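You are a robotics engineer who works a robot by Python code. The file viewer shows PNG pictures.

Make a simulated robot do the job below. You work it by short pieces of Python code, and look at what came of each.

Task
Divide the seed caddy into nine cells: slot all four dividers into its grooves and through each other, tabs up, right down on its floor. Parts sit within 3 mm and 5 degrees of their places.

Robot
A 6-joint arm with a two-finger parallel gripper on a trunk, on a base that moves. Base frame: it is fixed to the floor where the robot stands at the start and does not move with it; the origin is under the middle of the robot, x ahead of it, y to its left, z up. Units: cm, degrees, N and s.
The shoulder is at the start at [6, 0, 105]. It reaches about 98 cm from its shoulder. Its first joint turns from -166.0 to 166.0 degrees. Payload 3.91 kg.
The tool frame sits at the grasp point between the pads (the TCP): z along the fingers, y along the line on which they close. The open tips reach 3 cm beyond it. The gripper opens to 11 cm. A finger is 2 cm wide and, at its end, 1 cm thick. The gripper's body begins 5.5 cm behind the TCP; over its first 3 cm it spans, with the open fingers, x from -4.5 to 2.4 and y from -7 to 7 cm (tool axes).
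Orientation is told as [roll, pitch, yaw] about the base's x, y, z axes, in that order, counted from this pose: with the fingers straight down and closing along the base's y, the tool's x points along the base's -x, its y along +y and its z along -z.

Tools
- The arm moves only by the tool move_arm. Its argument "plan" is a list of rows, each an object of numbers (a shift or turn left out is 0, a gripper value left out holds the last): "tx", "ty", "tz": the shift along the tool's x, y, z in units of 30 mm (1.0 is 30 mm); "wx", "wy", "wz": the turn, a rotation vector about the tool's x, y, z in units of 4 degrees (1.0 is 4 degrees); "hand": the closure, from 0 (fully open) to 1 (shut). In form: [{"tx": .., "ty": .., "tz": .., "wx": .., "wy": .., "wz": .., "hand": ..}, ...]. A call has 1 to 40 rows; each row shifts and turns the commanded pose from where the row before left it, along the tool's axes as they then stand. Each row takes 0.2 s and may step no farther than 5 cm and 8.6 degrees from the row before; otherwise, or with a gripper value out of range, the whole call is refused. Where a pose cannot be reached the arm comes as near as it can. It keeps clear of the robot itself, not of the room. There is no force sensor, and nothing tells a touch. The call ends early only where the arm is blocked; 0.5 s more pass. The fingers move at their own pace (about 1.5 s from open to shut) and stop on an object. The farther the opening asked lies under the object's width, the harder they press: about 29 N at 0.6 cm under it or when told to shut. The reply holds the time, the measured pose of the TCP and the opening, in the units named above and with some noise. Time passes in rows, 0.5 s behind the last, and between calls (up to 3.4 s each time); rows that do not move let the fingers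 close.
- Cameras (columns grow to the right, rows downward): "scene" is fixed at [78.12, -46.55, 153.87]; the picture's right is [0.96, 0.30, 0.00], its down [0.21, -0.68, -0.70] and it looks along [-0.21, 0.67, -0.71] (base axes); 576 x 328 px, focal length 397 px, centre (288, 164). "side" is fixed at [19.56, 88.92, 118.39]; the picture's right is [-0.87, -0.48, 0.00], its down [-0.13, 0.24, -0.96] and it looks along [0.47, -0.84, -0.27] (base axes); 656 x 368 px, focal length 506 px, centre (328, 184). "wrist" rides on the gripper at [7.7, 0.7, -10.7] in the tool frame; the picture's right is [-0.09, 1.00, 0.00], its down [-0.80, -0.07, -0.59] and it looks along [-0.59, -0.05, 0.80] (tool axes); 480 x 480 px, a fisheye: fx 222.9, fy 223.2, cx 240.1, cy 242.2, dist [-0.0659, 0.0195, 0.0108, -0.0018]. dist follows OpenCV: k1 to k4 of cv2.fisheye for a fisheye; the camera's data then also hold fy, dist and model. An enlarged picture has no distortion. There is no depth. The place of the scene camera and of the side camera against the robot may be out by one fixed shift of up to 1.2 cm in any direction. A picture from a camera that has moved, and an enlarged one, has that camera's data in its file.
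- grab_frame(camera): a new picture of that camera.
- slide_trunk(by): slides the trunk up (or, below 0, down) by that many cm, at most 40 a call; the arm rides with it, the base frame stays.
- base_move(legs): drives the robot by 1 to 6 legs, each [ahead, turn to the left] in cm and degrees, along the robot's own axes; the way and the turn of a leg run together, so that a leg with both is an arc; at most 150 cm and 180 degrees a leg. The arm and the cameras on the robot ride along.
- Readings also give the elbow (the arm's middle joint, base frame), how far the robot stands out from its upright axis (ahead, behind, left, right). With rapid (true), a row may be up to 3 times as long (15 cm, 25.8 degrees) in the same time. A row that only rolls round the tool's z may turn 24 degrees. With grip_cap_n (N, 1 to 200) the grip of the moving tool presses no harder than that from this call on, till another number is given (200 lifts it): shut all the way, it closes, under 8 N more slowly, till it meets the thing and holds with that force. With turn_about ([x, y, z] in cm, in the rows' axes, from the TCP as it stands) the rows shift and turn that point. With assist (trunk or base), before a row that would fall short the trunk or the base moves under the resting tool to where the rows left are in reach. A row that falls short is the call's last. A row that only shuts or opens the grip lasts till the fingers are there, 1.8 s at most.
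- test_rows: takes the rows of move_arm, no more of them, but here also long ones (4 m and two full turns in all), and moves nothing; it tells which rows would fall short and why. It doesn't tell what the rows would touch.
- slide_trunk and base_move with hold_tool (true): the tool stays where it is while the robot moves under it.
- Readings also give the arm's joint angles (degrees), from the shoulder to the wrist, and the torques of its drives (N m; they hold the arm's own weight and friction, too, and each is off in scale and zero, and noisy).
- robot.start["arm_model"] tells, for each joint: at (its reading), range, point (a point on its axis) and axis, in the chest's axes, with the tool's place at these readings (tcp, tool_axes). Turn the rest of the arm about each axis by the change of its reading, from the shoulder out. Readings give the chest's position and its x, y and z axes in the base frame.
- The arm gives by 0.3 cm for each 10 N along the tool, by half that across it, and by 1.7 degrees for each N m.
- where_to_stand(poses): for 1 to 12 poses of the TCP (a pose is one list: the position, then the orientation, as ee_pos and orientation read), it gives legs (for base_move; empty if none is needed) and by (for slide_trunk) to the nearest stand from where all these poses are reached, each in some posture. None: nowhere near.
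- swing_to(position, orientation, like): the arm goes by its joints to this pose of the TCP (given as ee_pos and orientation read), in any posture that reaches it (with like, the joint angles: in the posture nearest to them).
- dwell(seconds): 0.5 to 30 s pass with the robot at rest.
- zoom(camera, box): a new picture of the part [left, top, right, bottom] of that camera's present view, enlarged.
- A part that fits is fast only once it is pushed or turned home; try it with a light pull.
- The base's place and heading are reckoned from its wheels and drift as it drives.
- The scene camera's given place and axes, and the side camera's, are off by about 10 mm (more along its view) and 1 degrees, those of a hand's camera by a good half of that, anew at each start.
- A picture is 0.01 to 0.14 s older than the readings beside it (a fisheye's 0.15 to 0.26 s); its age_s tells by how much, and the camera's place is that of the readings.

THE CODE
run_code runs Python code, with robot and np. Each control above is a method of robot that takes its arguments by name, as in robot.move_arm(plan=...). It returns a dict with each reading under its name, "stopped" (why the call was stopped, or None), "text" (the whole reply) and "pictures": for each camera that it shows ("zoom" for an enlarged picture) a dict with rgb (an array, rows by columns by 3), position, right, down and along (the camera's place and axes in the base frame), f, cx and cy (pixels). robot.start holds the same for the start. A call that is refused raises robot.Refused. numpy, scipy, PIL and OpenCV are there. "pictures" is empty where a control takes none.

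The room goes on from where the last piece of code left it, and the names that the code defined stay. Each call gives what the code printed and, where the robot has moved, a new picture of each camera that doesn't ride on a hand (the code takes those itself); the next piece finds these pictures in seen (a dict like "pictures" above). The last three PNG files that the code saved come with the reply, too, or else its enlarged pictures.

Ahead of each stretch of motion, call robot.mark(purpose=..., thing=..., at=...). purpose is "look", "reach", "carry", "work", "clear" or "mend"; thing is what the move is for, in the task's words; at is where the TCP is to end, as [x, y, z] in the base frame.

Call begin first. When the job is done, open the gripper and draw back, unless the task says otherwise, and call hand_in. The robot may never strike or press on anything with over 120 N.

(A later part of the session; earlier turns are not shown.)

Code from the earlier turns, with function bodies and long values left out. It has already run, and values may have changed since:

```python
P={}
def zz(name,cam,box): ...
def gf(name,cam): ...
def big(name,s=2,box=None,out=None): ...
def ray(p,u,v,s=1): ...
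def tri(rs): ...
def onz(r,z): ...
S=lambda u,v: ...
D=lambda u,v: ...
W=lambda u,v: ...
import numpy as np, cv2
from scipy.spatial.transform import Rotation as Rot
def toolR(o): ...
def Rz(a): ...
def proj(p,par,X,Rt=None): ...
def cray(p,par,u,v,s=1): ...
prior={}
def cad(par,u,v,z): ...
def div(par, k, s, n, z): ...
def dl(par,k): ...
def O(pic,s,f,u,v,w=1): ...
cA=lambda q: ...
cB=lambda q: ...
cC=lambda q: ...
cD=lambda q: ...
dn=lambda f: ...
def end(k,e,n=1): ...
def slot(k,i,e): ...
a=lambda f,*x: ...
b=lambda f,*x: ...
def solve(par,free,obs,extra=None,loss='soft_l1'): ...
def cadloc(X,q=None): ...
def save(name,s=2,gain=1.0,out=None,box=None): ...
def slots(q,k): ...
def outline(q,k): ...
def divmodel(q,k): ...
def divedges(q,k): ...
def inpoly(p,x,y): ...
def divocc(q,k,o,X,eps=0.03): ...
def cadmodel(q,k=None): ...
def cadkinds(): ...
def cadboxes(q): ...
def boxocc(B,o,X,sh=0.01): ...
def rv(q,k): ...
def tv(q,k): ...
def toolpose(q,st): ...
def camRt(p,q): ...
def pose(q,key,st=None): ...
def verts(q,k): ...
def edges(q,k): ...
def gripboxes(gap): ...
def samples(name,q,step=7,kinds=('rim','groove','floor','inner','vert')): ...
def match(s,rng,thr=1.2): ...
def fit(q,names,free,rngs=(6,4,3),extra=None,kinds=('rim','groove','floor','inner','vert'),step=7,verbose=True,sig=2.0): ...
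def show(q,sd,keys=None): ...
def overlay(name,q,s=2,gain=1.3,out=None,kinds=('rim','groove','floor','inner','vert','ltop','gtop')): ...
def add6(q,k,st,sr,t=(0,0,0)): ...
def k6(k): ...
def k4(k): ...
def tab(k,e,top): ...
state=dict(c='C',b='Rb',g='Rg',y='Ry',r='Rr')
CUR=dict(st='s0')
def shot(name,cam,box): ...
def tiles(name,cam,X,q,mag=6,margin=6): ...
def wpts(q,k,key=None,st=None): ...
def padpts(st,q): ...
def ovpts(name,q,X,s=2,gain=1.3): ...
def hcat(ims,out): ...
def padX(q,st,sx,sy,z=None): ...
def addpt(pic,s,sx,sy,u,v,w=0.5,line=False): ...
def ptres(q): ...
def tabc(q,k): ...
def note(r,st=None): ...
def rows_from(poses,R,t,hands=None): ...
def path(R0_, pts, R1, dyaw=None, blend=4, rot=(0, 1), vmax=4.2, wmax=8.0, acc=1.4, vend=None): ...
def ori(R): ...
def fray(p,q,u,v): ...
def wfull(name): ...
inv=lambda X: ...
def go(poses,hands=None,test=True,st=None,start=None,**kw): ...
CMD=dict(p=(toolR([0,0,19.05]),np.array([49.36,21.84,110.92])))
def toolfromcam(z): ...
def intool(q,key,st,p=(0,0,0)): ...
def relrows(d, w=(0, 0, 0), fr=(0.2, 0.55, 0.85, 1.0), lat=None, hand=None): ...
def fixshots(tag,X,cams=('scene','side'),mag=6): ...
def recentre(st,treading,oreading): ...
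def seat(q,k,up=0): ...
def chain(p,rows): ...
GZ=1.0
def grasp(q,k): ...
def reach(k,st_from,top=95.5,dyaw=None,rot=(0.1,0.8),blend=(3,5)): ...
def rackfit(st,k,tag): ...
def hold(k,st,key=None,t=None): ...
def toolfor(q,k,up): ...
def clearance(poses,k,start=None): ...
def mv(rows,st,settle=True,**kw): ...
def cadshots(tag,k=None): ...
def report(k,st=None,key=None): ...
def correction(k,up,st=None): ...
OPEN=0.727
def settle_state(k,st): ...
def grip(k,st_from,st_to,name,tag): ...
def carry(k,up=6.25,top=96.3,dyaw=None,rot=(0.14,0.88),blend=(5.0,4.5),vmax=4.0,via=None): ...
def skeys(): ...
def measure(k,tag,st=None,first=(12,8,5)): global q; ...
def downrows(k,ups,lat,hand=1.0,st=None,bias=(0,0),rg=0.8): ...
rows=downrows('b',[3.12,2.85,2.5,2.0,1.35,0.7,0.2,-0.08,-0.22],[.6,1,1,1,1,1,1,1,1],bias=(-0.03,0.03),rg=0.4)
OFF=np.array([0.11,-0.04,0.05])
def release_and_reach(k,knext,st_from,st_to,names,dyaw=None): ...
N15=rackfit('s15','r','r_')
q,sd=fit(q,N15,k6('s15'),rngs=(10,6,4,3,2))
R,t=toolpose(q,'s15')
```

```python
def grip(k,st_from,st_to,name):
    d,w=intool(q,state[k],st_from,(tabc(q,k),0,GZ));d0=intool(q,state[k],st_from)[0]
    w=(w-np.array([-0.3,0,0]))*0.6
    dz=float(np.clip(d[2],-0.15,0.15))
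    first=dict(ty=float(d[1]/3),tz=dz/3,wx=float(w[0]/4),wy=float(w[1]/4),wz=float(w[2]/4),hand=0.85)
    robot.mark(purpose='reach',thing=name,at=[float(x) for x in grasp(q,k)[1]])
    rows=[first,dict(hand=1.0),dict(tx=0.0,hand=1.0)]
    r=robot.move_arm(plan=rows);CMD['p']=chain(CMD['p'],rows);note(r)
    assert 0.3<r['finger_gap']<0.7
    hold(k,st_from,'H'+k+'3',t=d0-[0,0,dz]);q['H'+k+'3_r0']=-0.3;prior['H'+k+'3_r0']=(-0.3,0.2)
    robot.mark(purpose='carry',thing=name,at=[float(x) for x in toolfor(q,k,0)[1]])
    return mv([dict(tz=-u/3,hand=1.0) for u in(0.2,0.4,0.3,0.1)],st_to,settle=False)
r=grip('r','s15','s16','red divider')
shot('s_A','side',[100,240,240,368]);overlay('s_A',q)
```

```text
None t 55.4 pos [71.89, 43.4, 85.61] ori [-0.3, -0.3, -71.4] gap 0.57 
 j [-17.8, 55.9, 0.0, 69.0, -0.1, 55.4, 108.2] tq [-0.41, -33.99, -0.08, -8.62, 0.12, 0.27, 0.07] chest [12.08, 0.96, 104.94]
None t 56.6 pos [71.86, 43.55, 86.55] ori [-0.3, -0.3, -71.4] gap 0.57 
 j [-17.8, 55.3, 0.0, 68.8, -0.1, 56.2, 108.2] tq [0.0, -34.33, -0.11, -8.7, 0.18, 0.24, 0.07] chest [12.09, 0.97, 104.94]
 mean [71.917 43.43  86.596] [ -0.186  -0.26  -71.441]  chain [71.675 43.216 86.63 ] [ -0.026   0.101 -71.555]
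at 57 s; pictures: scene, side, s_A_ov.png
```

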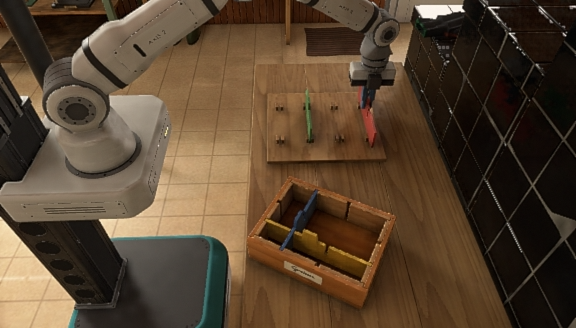

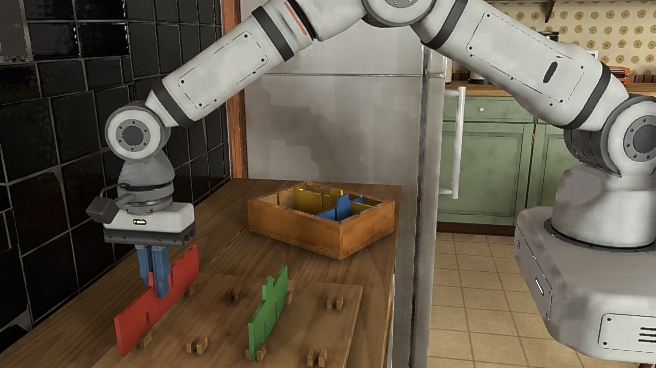

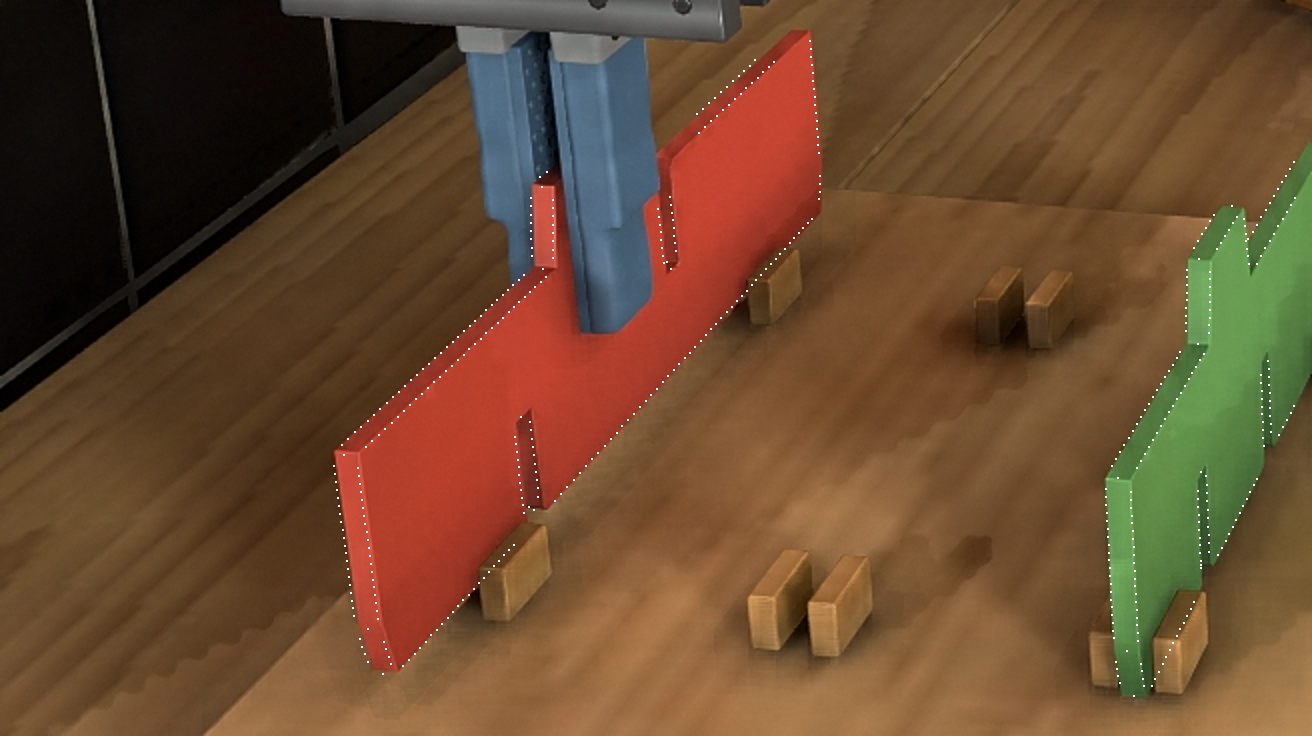

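```python
OFF=np.array([0.15,-0.06,-0.03])
ps,rows=carry('r',top=95.8,blend=(5.5,4.5))
cl=clearance(ps,'r');print(cl)
tx=robot.test_rows(plan=rows)['text'];print(len(rows),tx)
assert 'every row' in tx and min(c[0] for c in cl[:-1])>0.7
r=mv(rows,'s17')
N17=measure('r','t_')
overlay('t_f',q,gain=1.5);shot('t_S','scene',[245,180,400,290]);overlay('t_S',q,2.4);shot('t_D','side',[275,155,395,225]);overlay('t_D',q,2)
```

```text
[(14.2, 'g'), (14.2, 'g'), (14.2, 'g'), (14.4, 'g'), (13.8, 'g'), (11.2, 'g'), (8.6, 'g'), (6.7, 'g'), (5.6, 'g'), (5.3, 'g'), (5.4, 'c'), (4.1, 'c'), (3.9, 'c'), (3.9, 'c'), (3.1, 'b'), (1.2, 'b'), (0.8, 'b'), (0.7, 'c')]
18 every row is in reach
None t 61.0 pos [68.86, 1.81, 92.65] ori [-0.5, -0.1, -10.4] gap 0.57 
 j [20.0, 30.1, 0.0, 107.3, -0.7, 42.6, 9.9] tq [-0.41, -25.26, -0.08, -7.64, 0.13, 0.21, 0.15] chest [12.07, 0.95, 104.94]
 mean [68.845  1.82  92.572] [ -0.502  -0.044 -10.449]  chain [68.668  1.639 92.496] [ -0.3     0.    -10.388]
t_w00/c n84 0.37; t_w00/b n22 0.55; t_w00/y n36 0.30; t_w01/c n198 0.62; t_w01/b n63 0.23; t_w01/y n118 0.41; t_w02/c n127 0.65; t_w02/y n31 0.15; t_w10/c n187 0.42; t_w10/b n36 0.22; t_w10/y n67 0.73; t_w10/r n112 0.24; t_w11/c n63 0.49; t_w11/b n131 0.25; t_w11/y n157 0.56; t_w11/r n199 0.35; t_w12/c n50 0.46; t_w12/y n53 0.28; t_w12/r n28 0.49; t_w20/c n156 0.31; t_w20/b n47 0.22; t_w20/r n93 0.24; t_w21/c n208 0.16; t_w21/b n95 0.40; t_w21/r n59 0.28; t_w22/c n118 0.15; t_w22/r n6 0.14; t_f/c n198 0.43; t_f/b n44 0.29; t_f/y n76 0.75; t_f/r n129 0.24; t_g/b n85 0.17; t_g/y n38 0.18; t_g/r n170 0.43; t_sc00/c n86 0.43; t_sc00/b n36 0.49; t_sc00/y n1 0.26; t_sc00/r n97 0.51; t_sc01/c n191 0.24; t_sc01/b n80 0.55; t_sc01/y n129 0.24; t_sc01/r n12 0.96; t_sc02/c n49 0.22; t_sc10/c n93 0.12; t_sc10/r n95 0.38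; t_sc11/c n115 0.16; t_sc11/y n123 0.42; t_sc11/r n128 0.67; t_sc12/c n140 0.16; t_sc12/y n16 0.32; t_si00/c n157 0.35; t_si00/b n16 0.34; t_si00/y n13 0.15; t_si00/r n201 0.39; t_si01/c n158 0.32; t_si01/b n36 0.33; t_si01/y n10 0.24; t_si01/r n3 1.20; t_si10/c n104 0.46; t_si10/b n31 0.30; t_si10/y n42 0.20; t_si10/r n188 0.45; t_si11/c n180 0.53; t_si11/b n64 0.26; t_si11/y n41 0.19; t_si11/r n31 0.87
s17_t0=-0.013(0.007) s17_t1=-0.152(0.008) s17_t2=0.065(0.008) s17_r0=0.041(0.043) s17_r1=-0.067(0.048) s17_r2=0.104(0.026) Hr3_t0=-1.577(0.007) Hr3_t1=-0.018(0.004) Hr3_t2=0.984(0.009) Hr3_r0=-0.350(0.040) Hr3_r1=0.105(0.061) Hr3_r2=0.037(0.030) Sb_t0=64.858(0.005) Sb_t1=0.456(0.008) Sb_t2=85.157(0.008) Sb_yaw=-100.231(0.045) Sb_lean=0.043(0.139) Sy_t0=69.366(0.007) Sy_t1=-4.037(0.005) Sy_t2=85.141(0.008) Sy_yaw=169.649(0.039) Sy_lean=0.060(0.159) C_t0=70.007(0.004) C_t1=-0.474(0.004) C_yaw=-10.368(0.024)
y
   near_bottom along,across,up [-0.011  0.021 -0.07 ]
   far_bottom along,across,up [-0.011  0.014 -0.07 ]
   near_top along,across,up [-0.011  0.016 -0.07 ]
   far_top along,across,up [-0.011  0.009 -0.07 ]
   turn [0.06  0.    0.017]
b
   near_bottom along,across,up [ 0.012  0.014 -0.055]
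   far_bottom along,across,up [ 0.012 -0.026 -0.055]
   near_top along,across,up [ 0.012  0.01  -0.055]
   far_top along,across,up [ 0.012 -0.031 -0.055]
   turn [0.043 0.    0.137]
r
   near_bottom along,across,up [-0.015 -0.081  6.377]
   far_bottom along,across,up [-0.014 -0.055  6.353]
   near_top along,across,up [-0.02  -0.09   6.377]
   far_top along,across,up [-0.02  -0.065  6.353]
   turn [ 0.102 -0.058 -0.063]
tool [68.817  1.678 92.559] [ -0.451  -0.047 -10.394]
at 61 s; pictures: scene, side, t_f_ov.png, t_S_ov.png, t_D_ov.png
```

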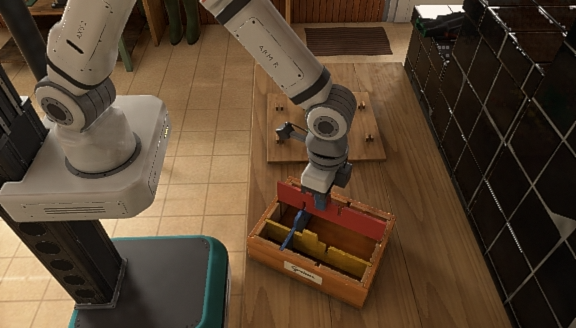

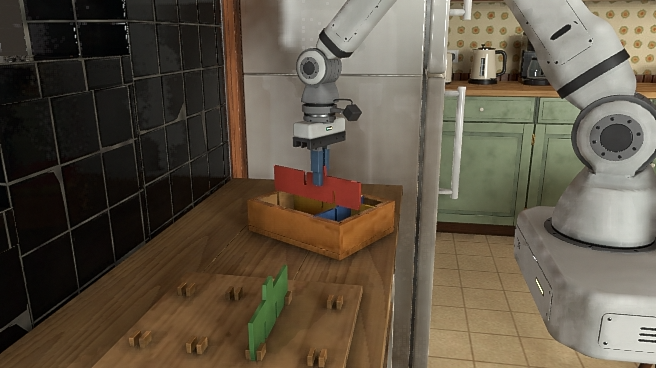

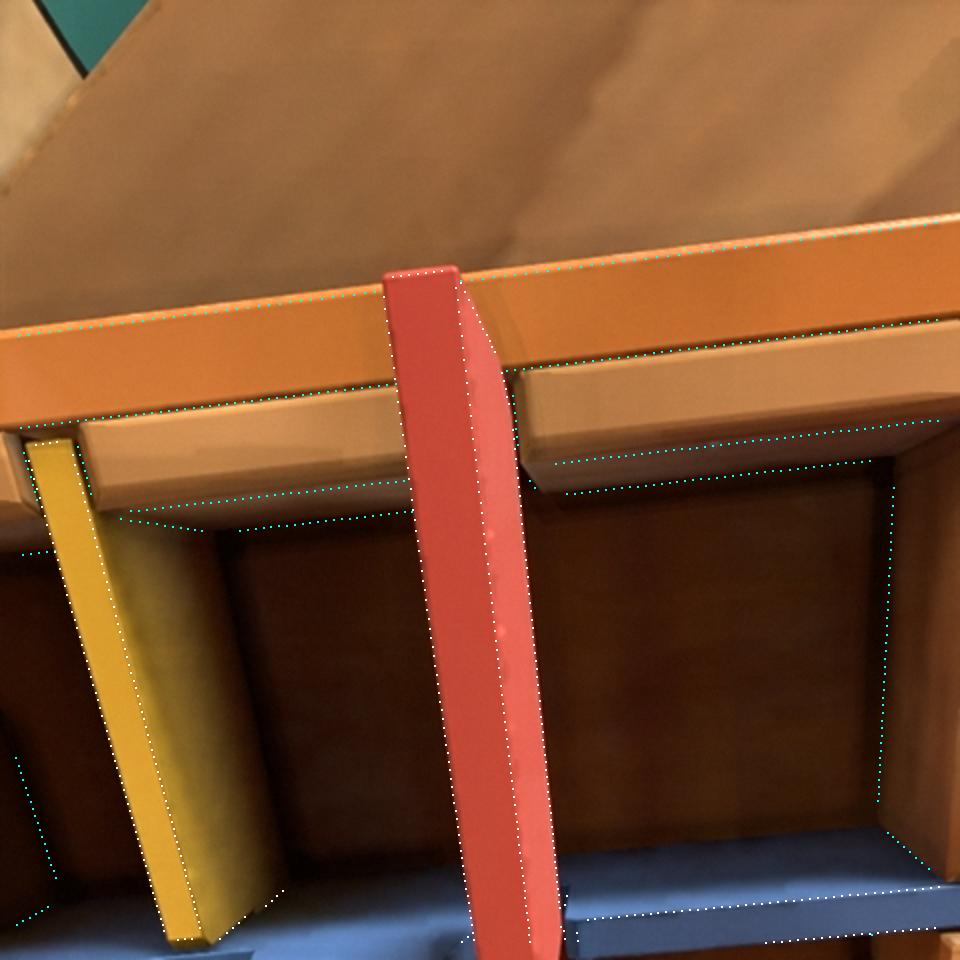

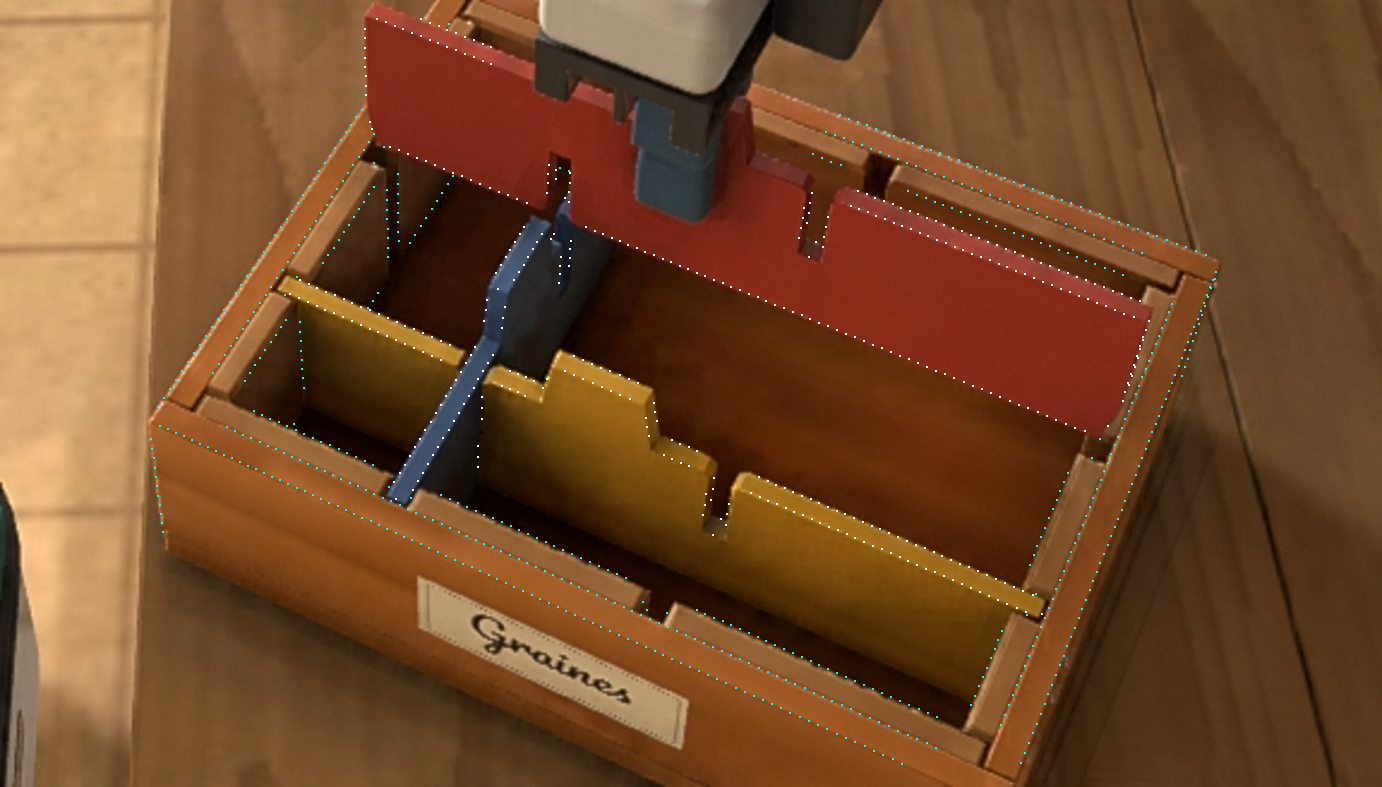

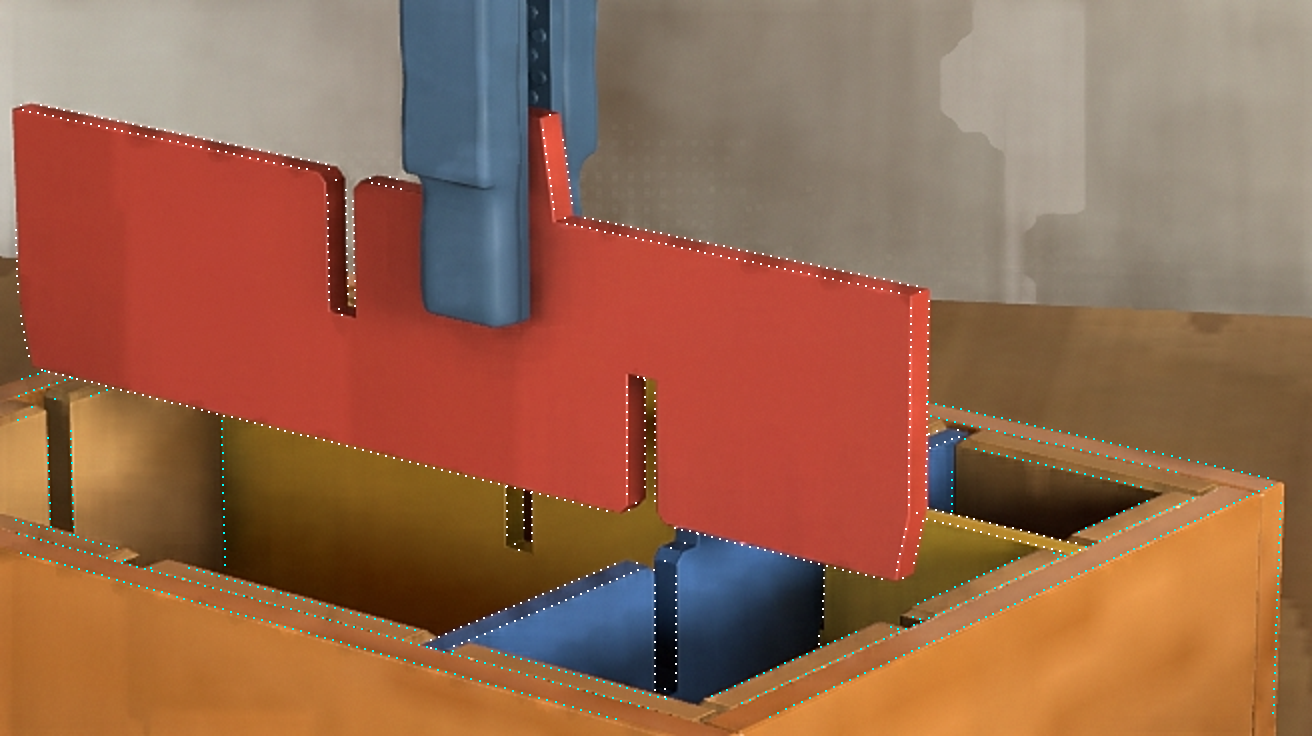

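```python
UPS=[6.22,6.02,5.8,5.52,5.1,4.5,3.85,3.3,2.9,2.55,2.1,1.45,0.8,0.28,-0.05,-0.2]
rows=downrows('r',UPS,[.6]+[1]*15,rg=0.5)
r=mv(rows,'s18')
N18=measure('r','u_')
overlay('u_f',q,gain=1.5);shot('u_S','scene',[245,180,400,290]);overlay('u_S',q,2.4);shot('u_D','side',[260,165,400,240]);overlay('u_D',q,2)
```

```text
None t 64.8 pos [68.94, 1.81, 86.06] ori [-0.4, -0.2, -10.4] gap 0.57 
 j [20.2, 36.7, 0.0, 108.4, -0.8, 34.8, 9.9] tq [-0.46, -24.56, -0.4, -5.48, -0.02, 0.3, 0.09] chest [12.05, 0.95, 104.95]
 mean [68.938  1.773 86.127] [ -0.337  -0.245 -10.398]  chain [68.63   1.58  85.929] [ -0.249  -0.029 -10.357]
u_w00/c n108 0.44; u_w00/y n35 0.24; u_w01/c n177 0.62; u_w01/b n56 0.48; u_w01/y n113 0.25; u_w02/c n61 0.67; u_w02/y n19 0.25; u_w10/c n196 0.66; u_w10/y n58 0.29; u_w10/r n60 0.16; u_w11/c n5 0.79; u_w11/b n170 0.34; u_w11/y n66 0.82; u_w11/r n146 0.18; u_w12/c n7 0.13; u_w12/y n47 0.58; u_w20/c n165 0.39; u_w20/r n1 0.01; u_w21/c n176 0.27; u_w21/b n99 0.32; u_w22/c n46 0.14; u_f/c n154 1.03; u_f/r n83 0.10; u_g/b n154 0.35; u_g/r n146 0.30; u_sc00/c n73 0.47; u_sc00/y n1 0.63; u_sc00/r n24 0.27; u_sc01/c n191 0.27; u_sc01/b n59 0.50; u_sc01/y n129 0.25; u_sc01/r n2 0.90; u_sc02/c n49 0.10; u_sc10/c n101 0.20; u_sc11/c n153 0.23; u_sc11/y n122 0.51; u_sc11/r n96 0.37; u_sc12/c n140 0.17; u_sc12/y n16 0.26; u_si00/c n259 0.42; u_si00/b n36 0.13; u_si00/y n29 0.25; u_si00/r n111 0.30; u_si01/c n110 0.49; u_si01/b n36 0.11; u_si01/r n19 0.37; u_si10/c n244 0.41; u_si10/b n109 0.17; u_si10/y n67 0.21; u_si10/r n75 0.31; u_si11/c n157 0.59; u_si11/b n45 0.09; u_si11/y n6 0.68; u_si11/r n46 0.28
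s18_t0=-0.056(0.004) s18_t1=-0.140(0.006) s18_t2=-0.049(0.006) s18_r0=-0.080(0.049) s18_r1=0.120(0.052) s18_r2=-0.021(0.028) Hr3_t0=-1.587(0.009) Hr3_t1=-0.014(0.004) Hr3_t2=1.005(0.010) Hr3_r0=-0.269(0.131) Hr3_r1=0.106(0.074) Hr3_r2=-0.039(0.039) Sb_t0=64.937(0.005) Sb_t1=0.458(0.007) Sb_t2=85.160(0.007) Sb_yaw=-100.323(0.047) Sb_lean=0.009(0.119) Sy_t0=69.416(0.008) Sy_t1=-4.042(0.006) Sy_t2=85.143(0.007) Sy_yaw=169.576(0.043) Sy_lean=-0.012(0.232) C_t0=70.008(0.004) C_t1=-0.470(0.004) C_yaw=-10.377(0.024)
y
   near_bottom along,across,up [-0.061  0.001 -0.068]
   far_bottom along,across,up [-0.061  0.02  -0.068]
   near_top along,across,up [-0.061  0.003 -0.068]
   far_top along,across,up [-0.061  0.021 -0.068]
   turn [-0.012  0.    -0.047]
b
   near_bottom along,across,up [ 0.     0.075 -0.051]
   far_bottom along,across,up [ 0.     0.059 -0.051]
   near_top along,across,up [ 0.     0.075 -0.051]
   far_top along,across,up [ 0.     0.058 -0.051]
   turn [0.009 0.    0.055]
r
   near_bottom along,across,up [-0.118  0.002 -0.082]
   far_bottom along,across,up [-0.118  0.002 -0.05 ]
   near_top along,across,up [-0.11  -0.008 -0.082]
   far_top along,across,up [-0.11  -0.008 -0.05 ]
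   turn [ 0.104  0.08  -0.001]
tool [68.881  1.595 86.145] [ -0.374  -0.186 -10.417]
at 65 s; pictures: scene, side, u_f_ov.png, u_S_ov.png, u_D_ov.png
```

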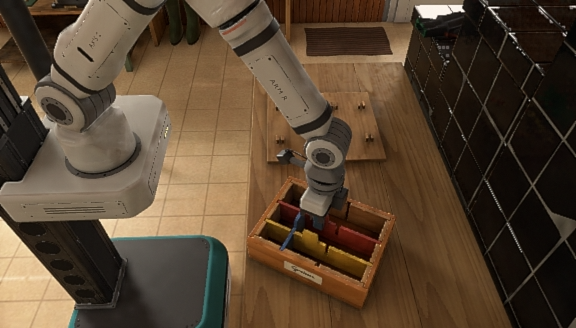

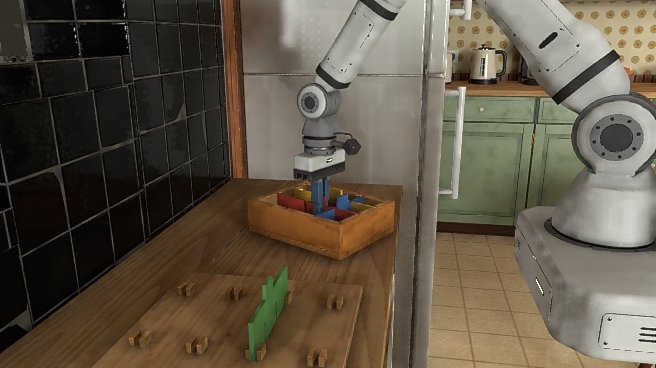

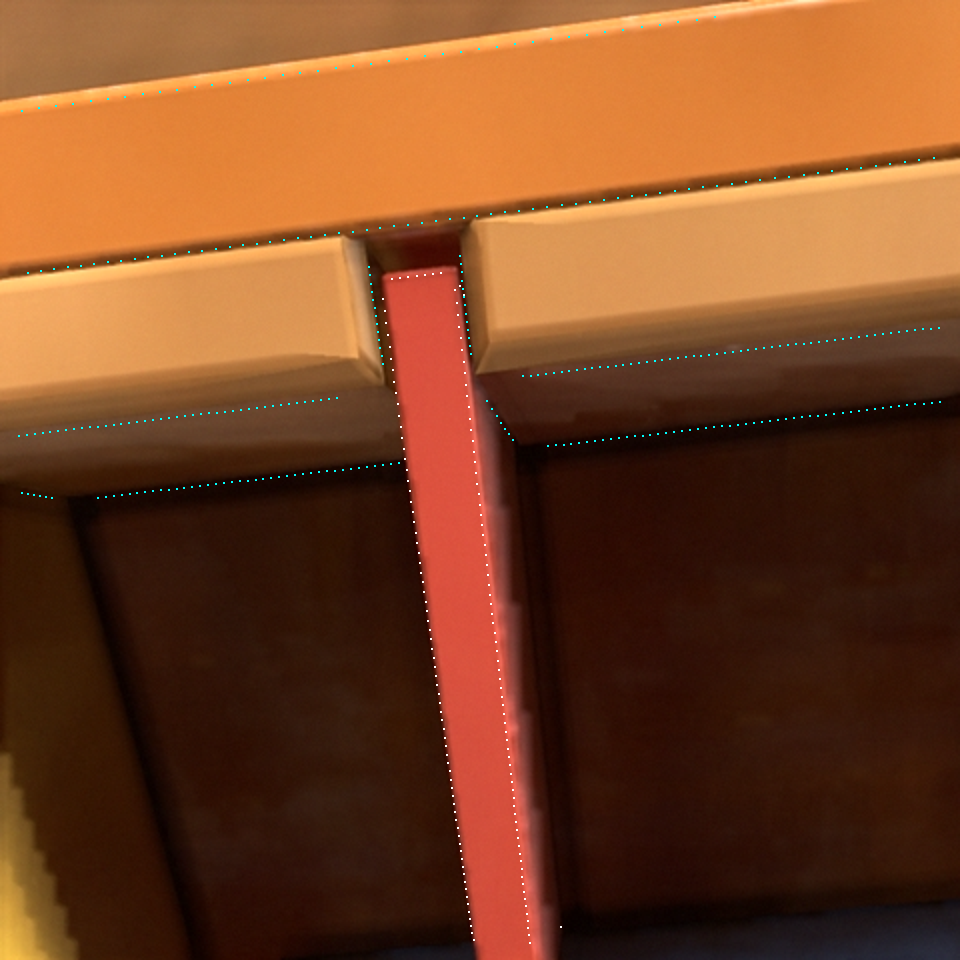

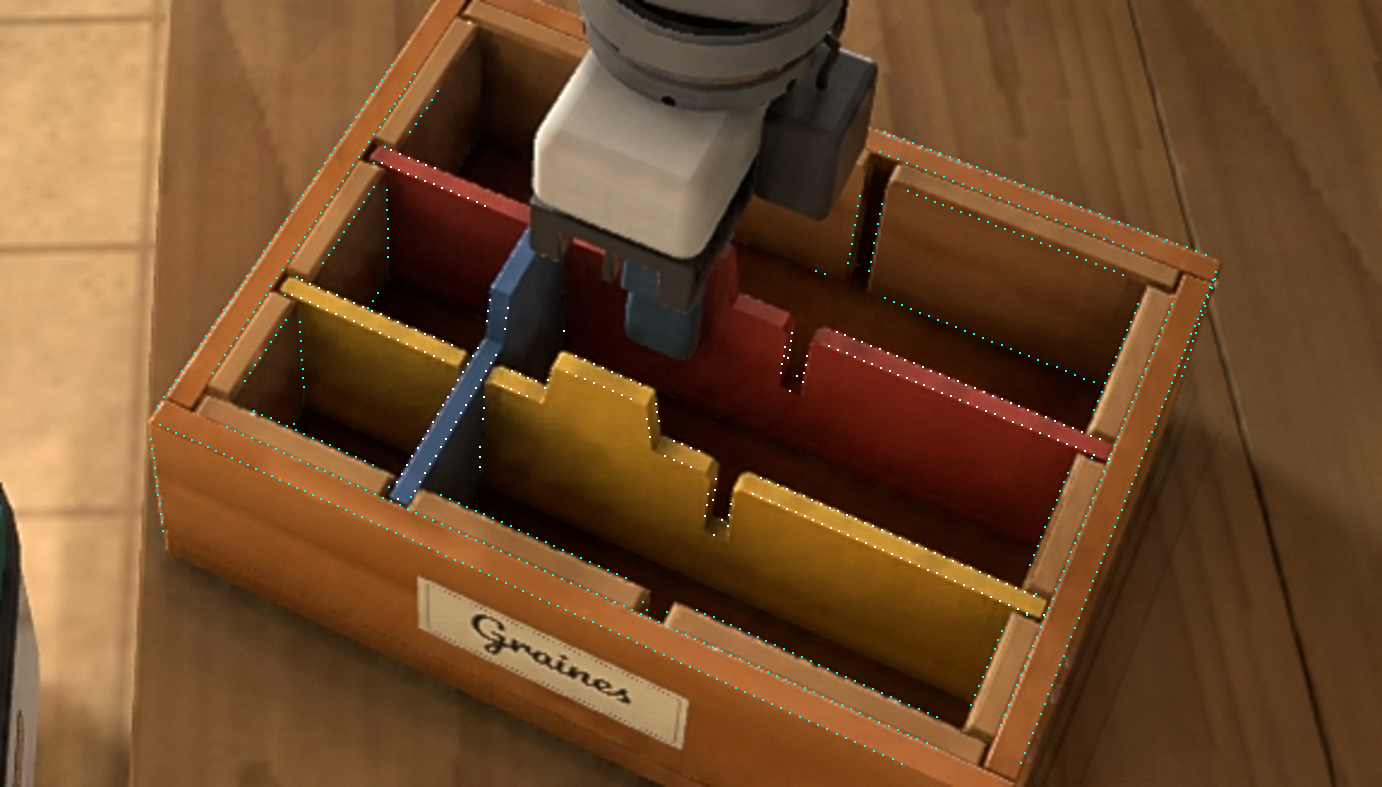

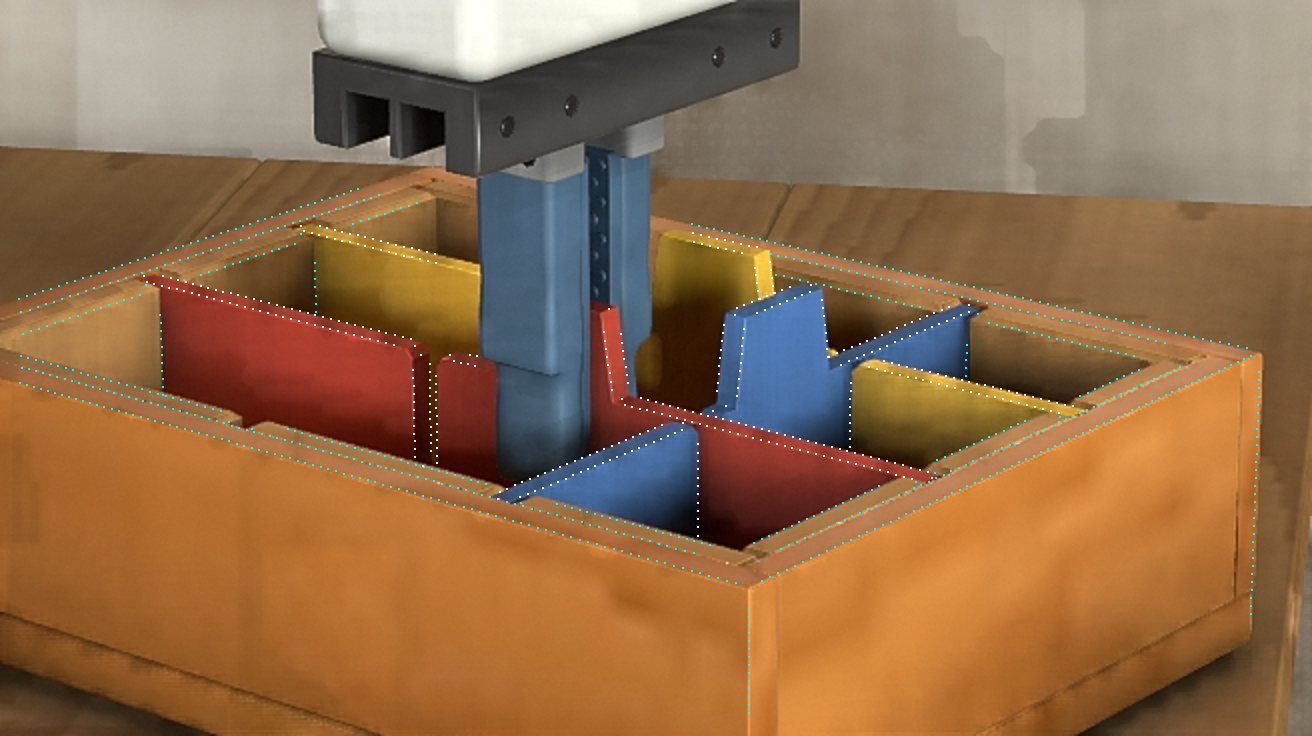

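```python
OFF=np.array([0.18,0.04,0.10])
r=release_and_reach('r','g','s18','s19',('red divider','green divider'))
N19=rackfit('s19','g','v_')
for n in N19: P[n]['skip']='cybr'
q,sd=fit(q,N19,k6('s19'),rngs=(10,6,4,3,2));show(q,sd)
R,t=toolpose(q,'s19');print(t,ori(R))
print(intool(q,'Rg','s19',(tabc(q,'g'),0,GZ)))
overlay('w_s19',q);overlay('v_g',q)
```

```text
None t 66.8 pos [69.0, 1.72, 91.68] ori [-0.4, -0.2, -10.4] gap 3.05 
 j [20.1, 30.9, 0.0, 107.4, -0.7, 41.6, 9.8] tq [-0.57, -24.44, -0.55, -7.79, 0.05, 0.32, 0.09] chest [12.06, 0.96, 104.94]
[(1.8, 'r'), (1.8, 'r'), (2.3, 'r'), (4.2, 'b'), (4.4, 'c'), (6.1, 'c'), (8.3, 'g'), (6.4, 'g'), (6.1, 'g'), (5.2, 'g'), (3.9, 'g'), (1.3, 'g'), (1.0, 'g'), (1.0, 'g'), (1.0, 'g')]
15 every row is in reach
None t 70.7 pos [56.99, 37.69, 85.5] ori [0.0, -0.2, -71.3] gap 3.05 
 j [-22.7, 38.5, 0.0, 105.8, -0.3, 35.8, 113.3] tq [-0.25, -27.3, 0.04, -6.33, 0.09, 0.27, 0.12] chest [12.07, 0.96, 104.94]
 mean [56.943 37.641 85.56 ] [  0.012  -0.174 -71.318]  chain [56.761 37.62  85.659] [  0.      0.    -71.503]
v_r00/g n152 0.24; v_r01/g n109 0.39; v_f/g n62 0.26; v_g/g n235 0.30
s19_t0=0.045(0.004) s19_t1=0.083(0.014) s19_t2=-0.039(0.028) s19_r0=-0.046(0.093) s19_r1=0.091(0.055) s19_r2=-0.031(0.042)
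[56.941 37.676 85.581] [ -0.076  -0.162 -71.366]
(array([-0.015, -0.005, -0.178]), array([-0.059,  0.162,  0.136]))
at 71 s; pictures: scene, side, w_s19_ov.png, v_g_ov.png
```

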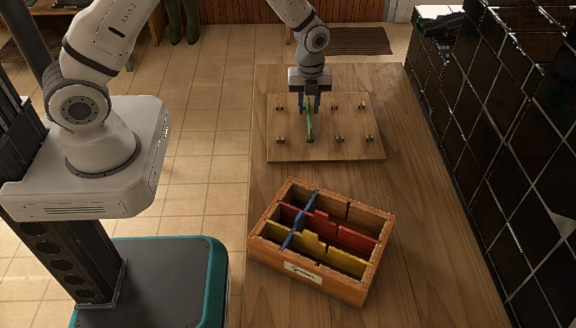

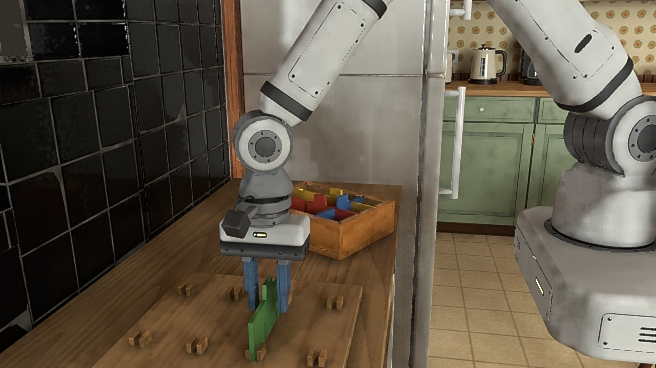

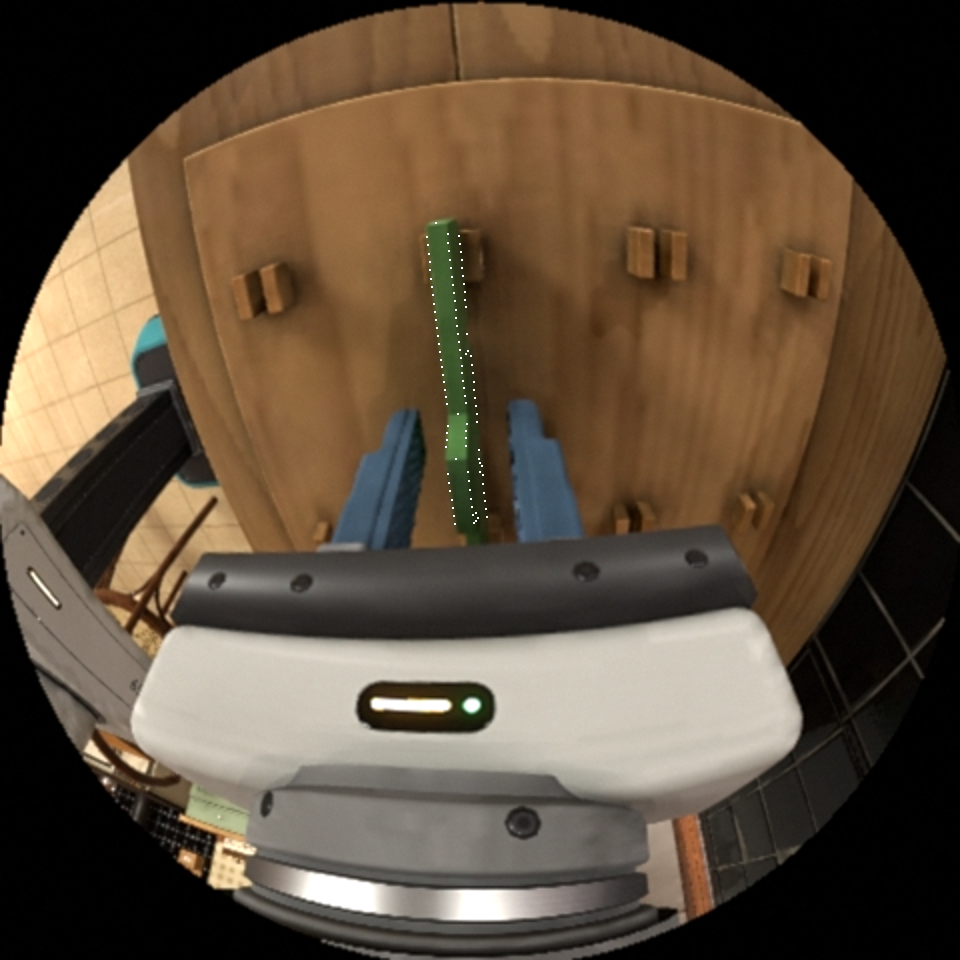

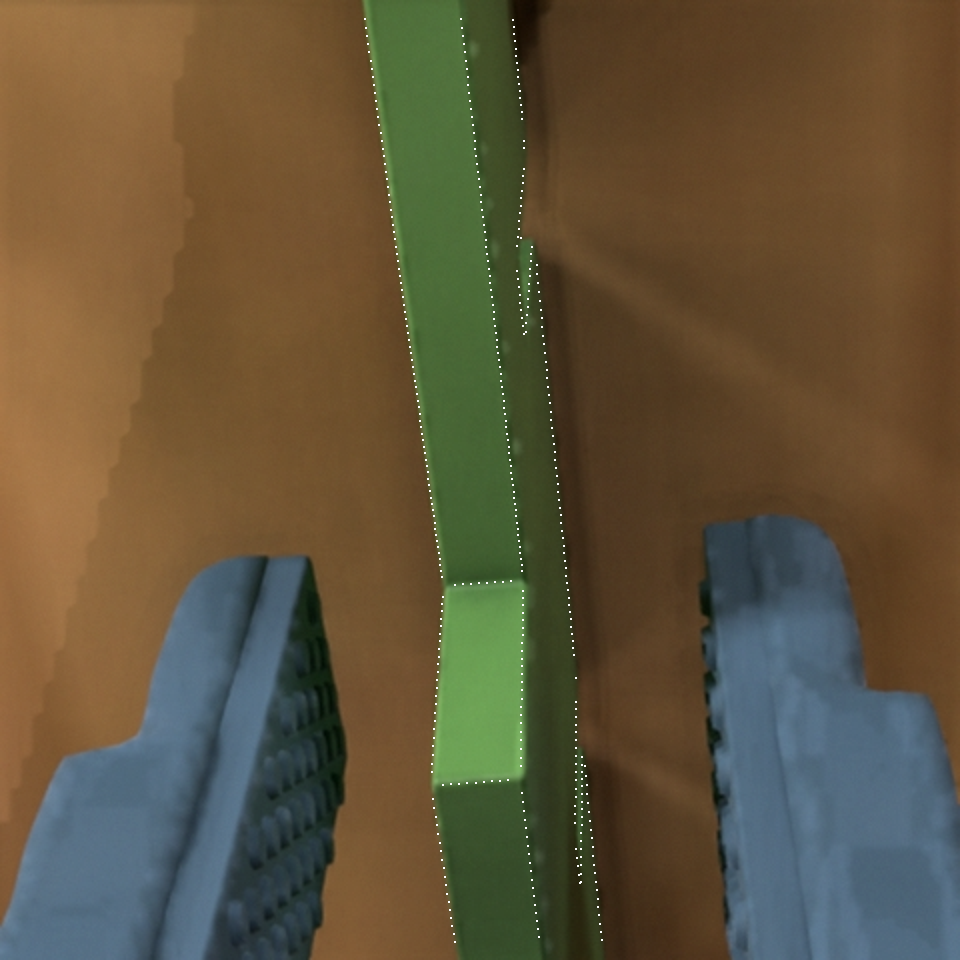

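```python
def grip_plain(k,st_from,st_to,name):
    d0=intool(q,state[k],st_from)[0]
    rows=[dict(hand=1.0),dict(tx=0.0,hand=1.0)]
    r=robot.move_arm(plan=rows);note(r)
    assert 0.3<r['finger_gap']<0.7
    hold(k,st_from,'H'+k+'3',t=d0);q['H'+k+'3_r0']=-0.3;prior['H'+k+'3_r0']=(-0.3,0.2)
    robot.mark(purpose='carry',thing=name,at=[float(x) for x in toolfor(q,k,0)[1]])
    return mv([dict(tz=-u/3,hand=1.0) for u in(0.2,0.4,0.3,0.1)],st_to,settle=False)
r=grip_plain('g','s19','s20','green divider')
shot('x_A','side',[200,245,340,368]);overlay('x_A',q)
```

```text
None t 71.9 pos [57.0, 37.7, 85.48] ori [0.0, -0.2, -71.3] gap 0.54 
 j [-22.7, 38.5, 0.0, 105.8, -0.3, 35.7, 113.3] tq [-0.54, -27.01, -0.12, -6.46, 0.06, 0.23, 0.12] chest [12.07, 0.96, 104.94]
None t 73.0 pos [57.03, 37.8, 86.59] ori [0.0, -0.2, -71.3] gap 0.54 
 j [-22.7, 37.5, 0.0, 105.7, -0.3, 36.9, 113.2] tq [-0.5, -26.78, -0.38, -6.98, 0.03, 0.24, 0.12] chest [12.07, 0.95, 104.94]
 mean [57.028 37.654 86.626] [ -0.016  -0.176 -71.313]  chain [56.761 37.62  86.659] [  0.      0.    -71.503]
at 73 s; pictures: scene, side, x_A_ov.png
```

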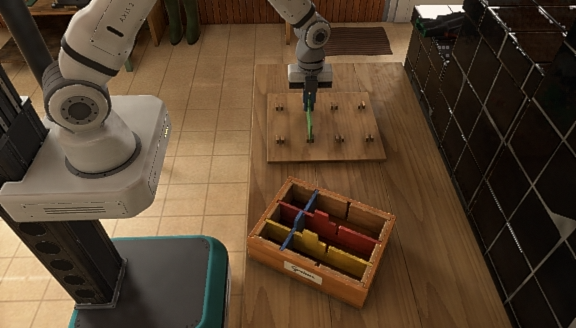

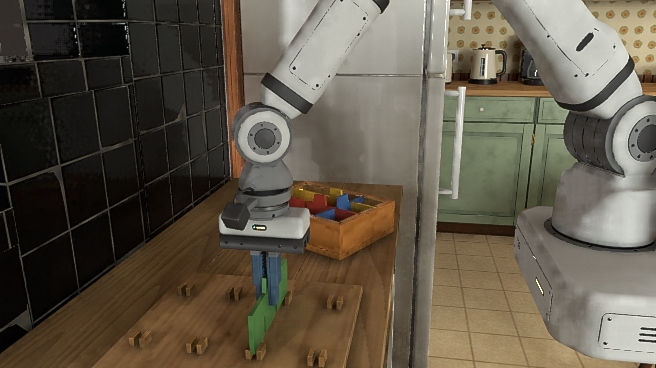

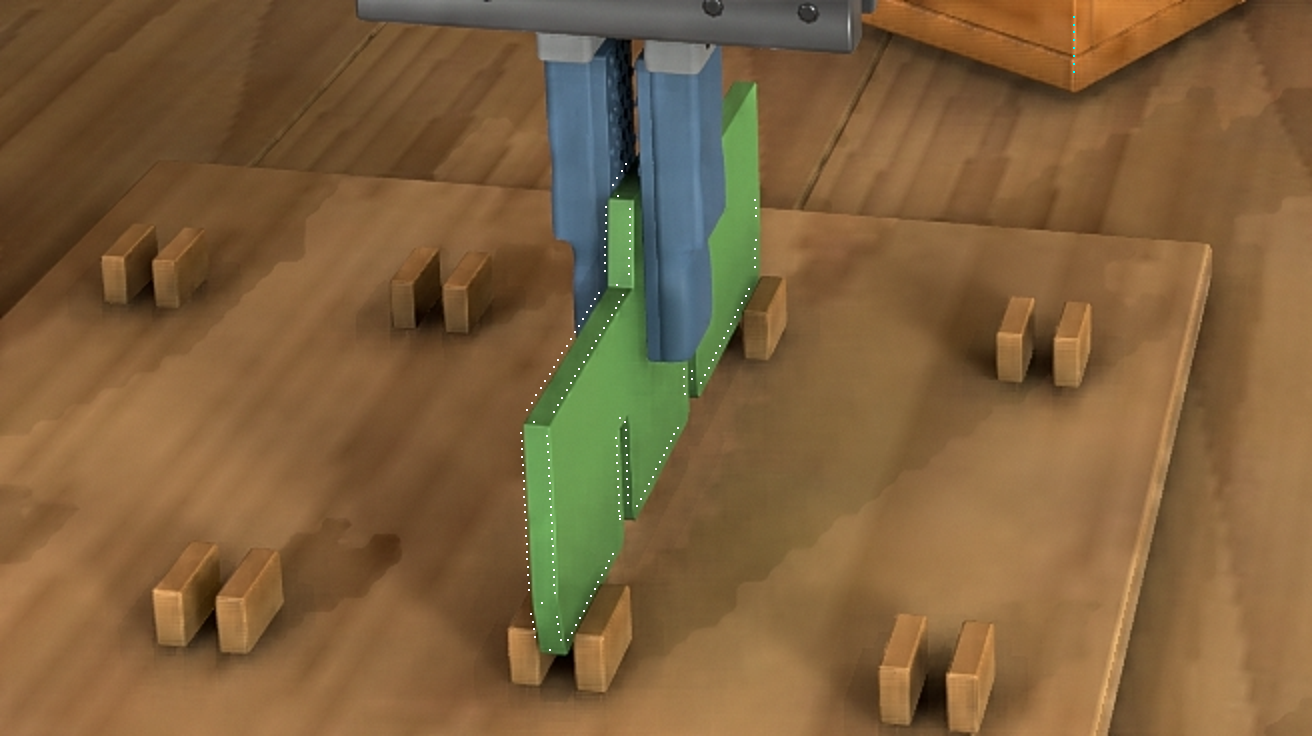

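```python
OFF=np.array([0.21,0.0,-0.02])
ps,rows=carry('g',top=96.5,rot=(0.11,0.88),blend=(5.0,3.5))
cl=clearance(ps,'g');print(cl)
tx=robot.test_rows(plan=rows)['text'];print(len(rows),tx)
assert 'every row' in tx and min(c[0] for c in cl[:-1])>0.7
r=mv(rows,'s21')
N21=measure('g','y_')
shot('y_h','wrist',[180,95,280,195]);overlay('y_h',q,gain=1.8);shot('y_S','scene',[245,180,400,290]);overlay('y_S',q,2.4);shot('y_D','side',[255,155,395,230]);overlay('y_D',q,2)
```

```text
[(17.5, 'c'), (17.5, 'c'), (17.5, 'c'), (17.8, 'c'), (17.8, 'c'), (17.3, 'c'), (16.5, 'c'), (15.8, 'c'), (15.1, 'c'), (14.6, 'c'), (14.0, 'c'), (12.2, 'c'), (9.9, 'c'), (7.5, 'c'), (5.5, 'c'), (4.8, 'c'), (4.8, 'c'), (4.8, 'c'), (3.2, 'b'), (2.9, 'b'), (2.9, 'r'), (2.9, 'y'), (2.5, 'r'), (1.5, 'r'), (1.2, 'c'), (0.8, 'r')]
26 every row is in reach
None t 79.0 pos [72.12, -1.73, 92.26] ori [-0.5, -0.1, 79.7] gap 0.54 
 j [23.8, 33.9, 0.0, 100.7, 0.0, 44.9, -84.6] tq [-0.1, -27.73, -0.33, -7.67, 0.01, 0.24, 0.13] chest [12.07, 0.95, 104.94]
 mean [72.057 -1.675 92.294] [-0.418 -0.027 79.731]  chain [71.967 -1.8   92.306] [-0.3    0.    79.623]
y_w00/c n161 0.32; y_w00/g n3 0.13; y_w00/y n61 0.50; y_w01/c n154 0.43; y_w01/y n41 0.22; y_w01/r n60 0.54; y_w10/c n126 0.14; y_w10/b n49 0.18; y_w10/g n137 0.20; y_w10/y n121 0.49; y_w11/c n23 1.26; y_w11/g n84 0.42; y_w11/r n67 0.41; y_w20/c n179 0.23; y_w20/b n70 0.49; y_w20/y n63 0.43; y_w21/c n157 0.17; y_w21/b n96 0.42; y_w21/y n10 0.46; y_w21/r n81 0.41; y_f/c n148 0.16; y_f/g n61 0.22; y_g/c n9 0.50; y_g/g n171 0.22; y_g/y n124 0.13; y_g/r n52 0.36; y_sc00/c n102 0.46; y_sc00/y n1 0.62; y_sc00/r n27 0.90; y_sc01/c n190 0.26; y_sc01/b n55 0.89; y_sc01/g n59 1.22; y_sc01/y n109 0.27; y_sc01/r n1 0.64; y_sc02/c n49 0.21; y_sc02/g n3 0.82; y_sc10/c n27 0.11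; y_sc11/c n143 0.12; y_sc11/g n72 1.16; y_sc11/y n103 0.28; y_sc11/r n78 0.41; y_sc12/c n140 0.17; y_sc12/g n3 0.79; y_sc12/y n16 0.59; y_si00/c n121 0.31; y_si00/b n1 0.12; y_si00/g n205 0.39; y_si00/y n19 0.41; y_si00/r n92 0.27; y_si01/c n158 0.38; y_si01/b n36 0.08; y_si01/g n13 0.65; y_si01/r n50 0.25; y_si10/c n125 0.42; y_si10/b n65 0.27; y_si10/g n111 0.27; y_si10/y n82 0.25; y_si10/r n63 0.22; y_si11/c n187 0.66; y_si11/b n56 0.12; y_si11/y n45 0.25; y_si11/r n67 0.30
s21_t0=0.171(0.008) s21_t1=-0.263(0.008) s21_t2=0.026(0.006) s21_r0=0.072(0.056) s21_r1=-0.114(0.038) s21_r2=0.029(0.027) Hg3_t0=-0.962(0.009) Hg3_t1=-0.017(0.004) Hg3_t2=0.872(0.010) Hg3_r0=-0.386(0.048) Hg3_r1=0.180(0.094) Hg3_r2=0.020(0.047) Sb_t0=64.928(0.007) Sb_t1=0.442(0.014) Sb_t2=85.164(0.008) Sb_yaw=-100.404(0.078) Sb_lean=0.170(0.247) Sy_t0=69.420(0.007) Sy_t1=-4.037(0.005) Sy_t2=85.144(0.008) Sy_yaw=169.610(0.038) Sy_lean=-0.007(0.176) Sr_t0=70.420(0.009) Sr_t1=1.259(0.007) Sr_t2=85.148(0.006) Sr_yaw=169.552(0.046) Sr_lean=-0.028(0.251) C_t0=70.005(0.004) C_t1=-0.475(0.004) C_yaw=-10.366(0.025)
y
   near_bottom along,across,up [-0.066 -0.004 -0.067]
   far_bottom along,across,up [-0.066  0.006 -0.067]
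   near_top along,across,up [-0.066 -0.003 -0.067]
   far_top along,across,up [-0.066  0.006 -0.067]
   turn [-0.007  0.    -0.024]
b
   near_bottom along,across,up [ 0.012  0.073 -0.047]
   far_bottom along,across,up [ 0.012  0.085 -0.047]
   near_top along,across,up [ 0.012  0.057 -0.047]
   far_top along,across,up [ 0.012  0.068 -0.047]
   turn [ 0.17  -0.    -0.038]
r
   near_bottom along,across,up [-0.097 -0.001 -0.063]
   far_bottom along,across,up [-0.097  0.031 -0.063]
   near_top along,across,up [-0.097  0.001 -0.063]
   far_top along,across,up [-0.097  0.034 -0.063]
   turn [-0.028  0.    -0.082]
g
   near_bottom along,across,up [0.048 0.048 6.291]
   far_bottom along,across,up [0.048 0.007 6.251]
   near_top along,across,up [0.035 0.043 6.291]
   far_top along,across,up [0.035 0.002 6.251]
   turn [ 0.051 -0.135  0.136]
tool [72.165 -1.884 92.354] [-0.436 -0.045 79.791]
at 79 s; pictures: scene, side, y_h_ov.png, y_S_ov.png, y_D_ov.png
```

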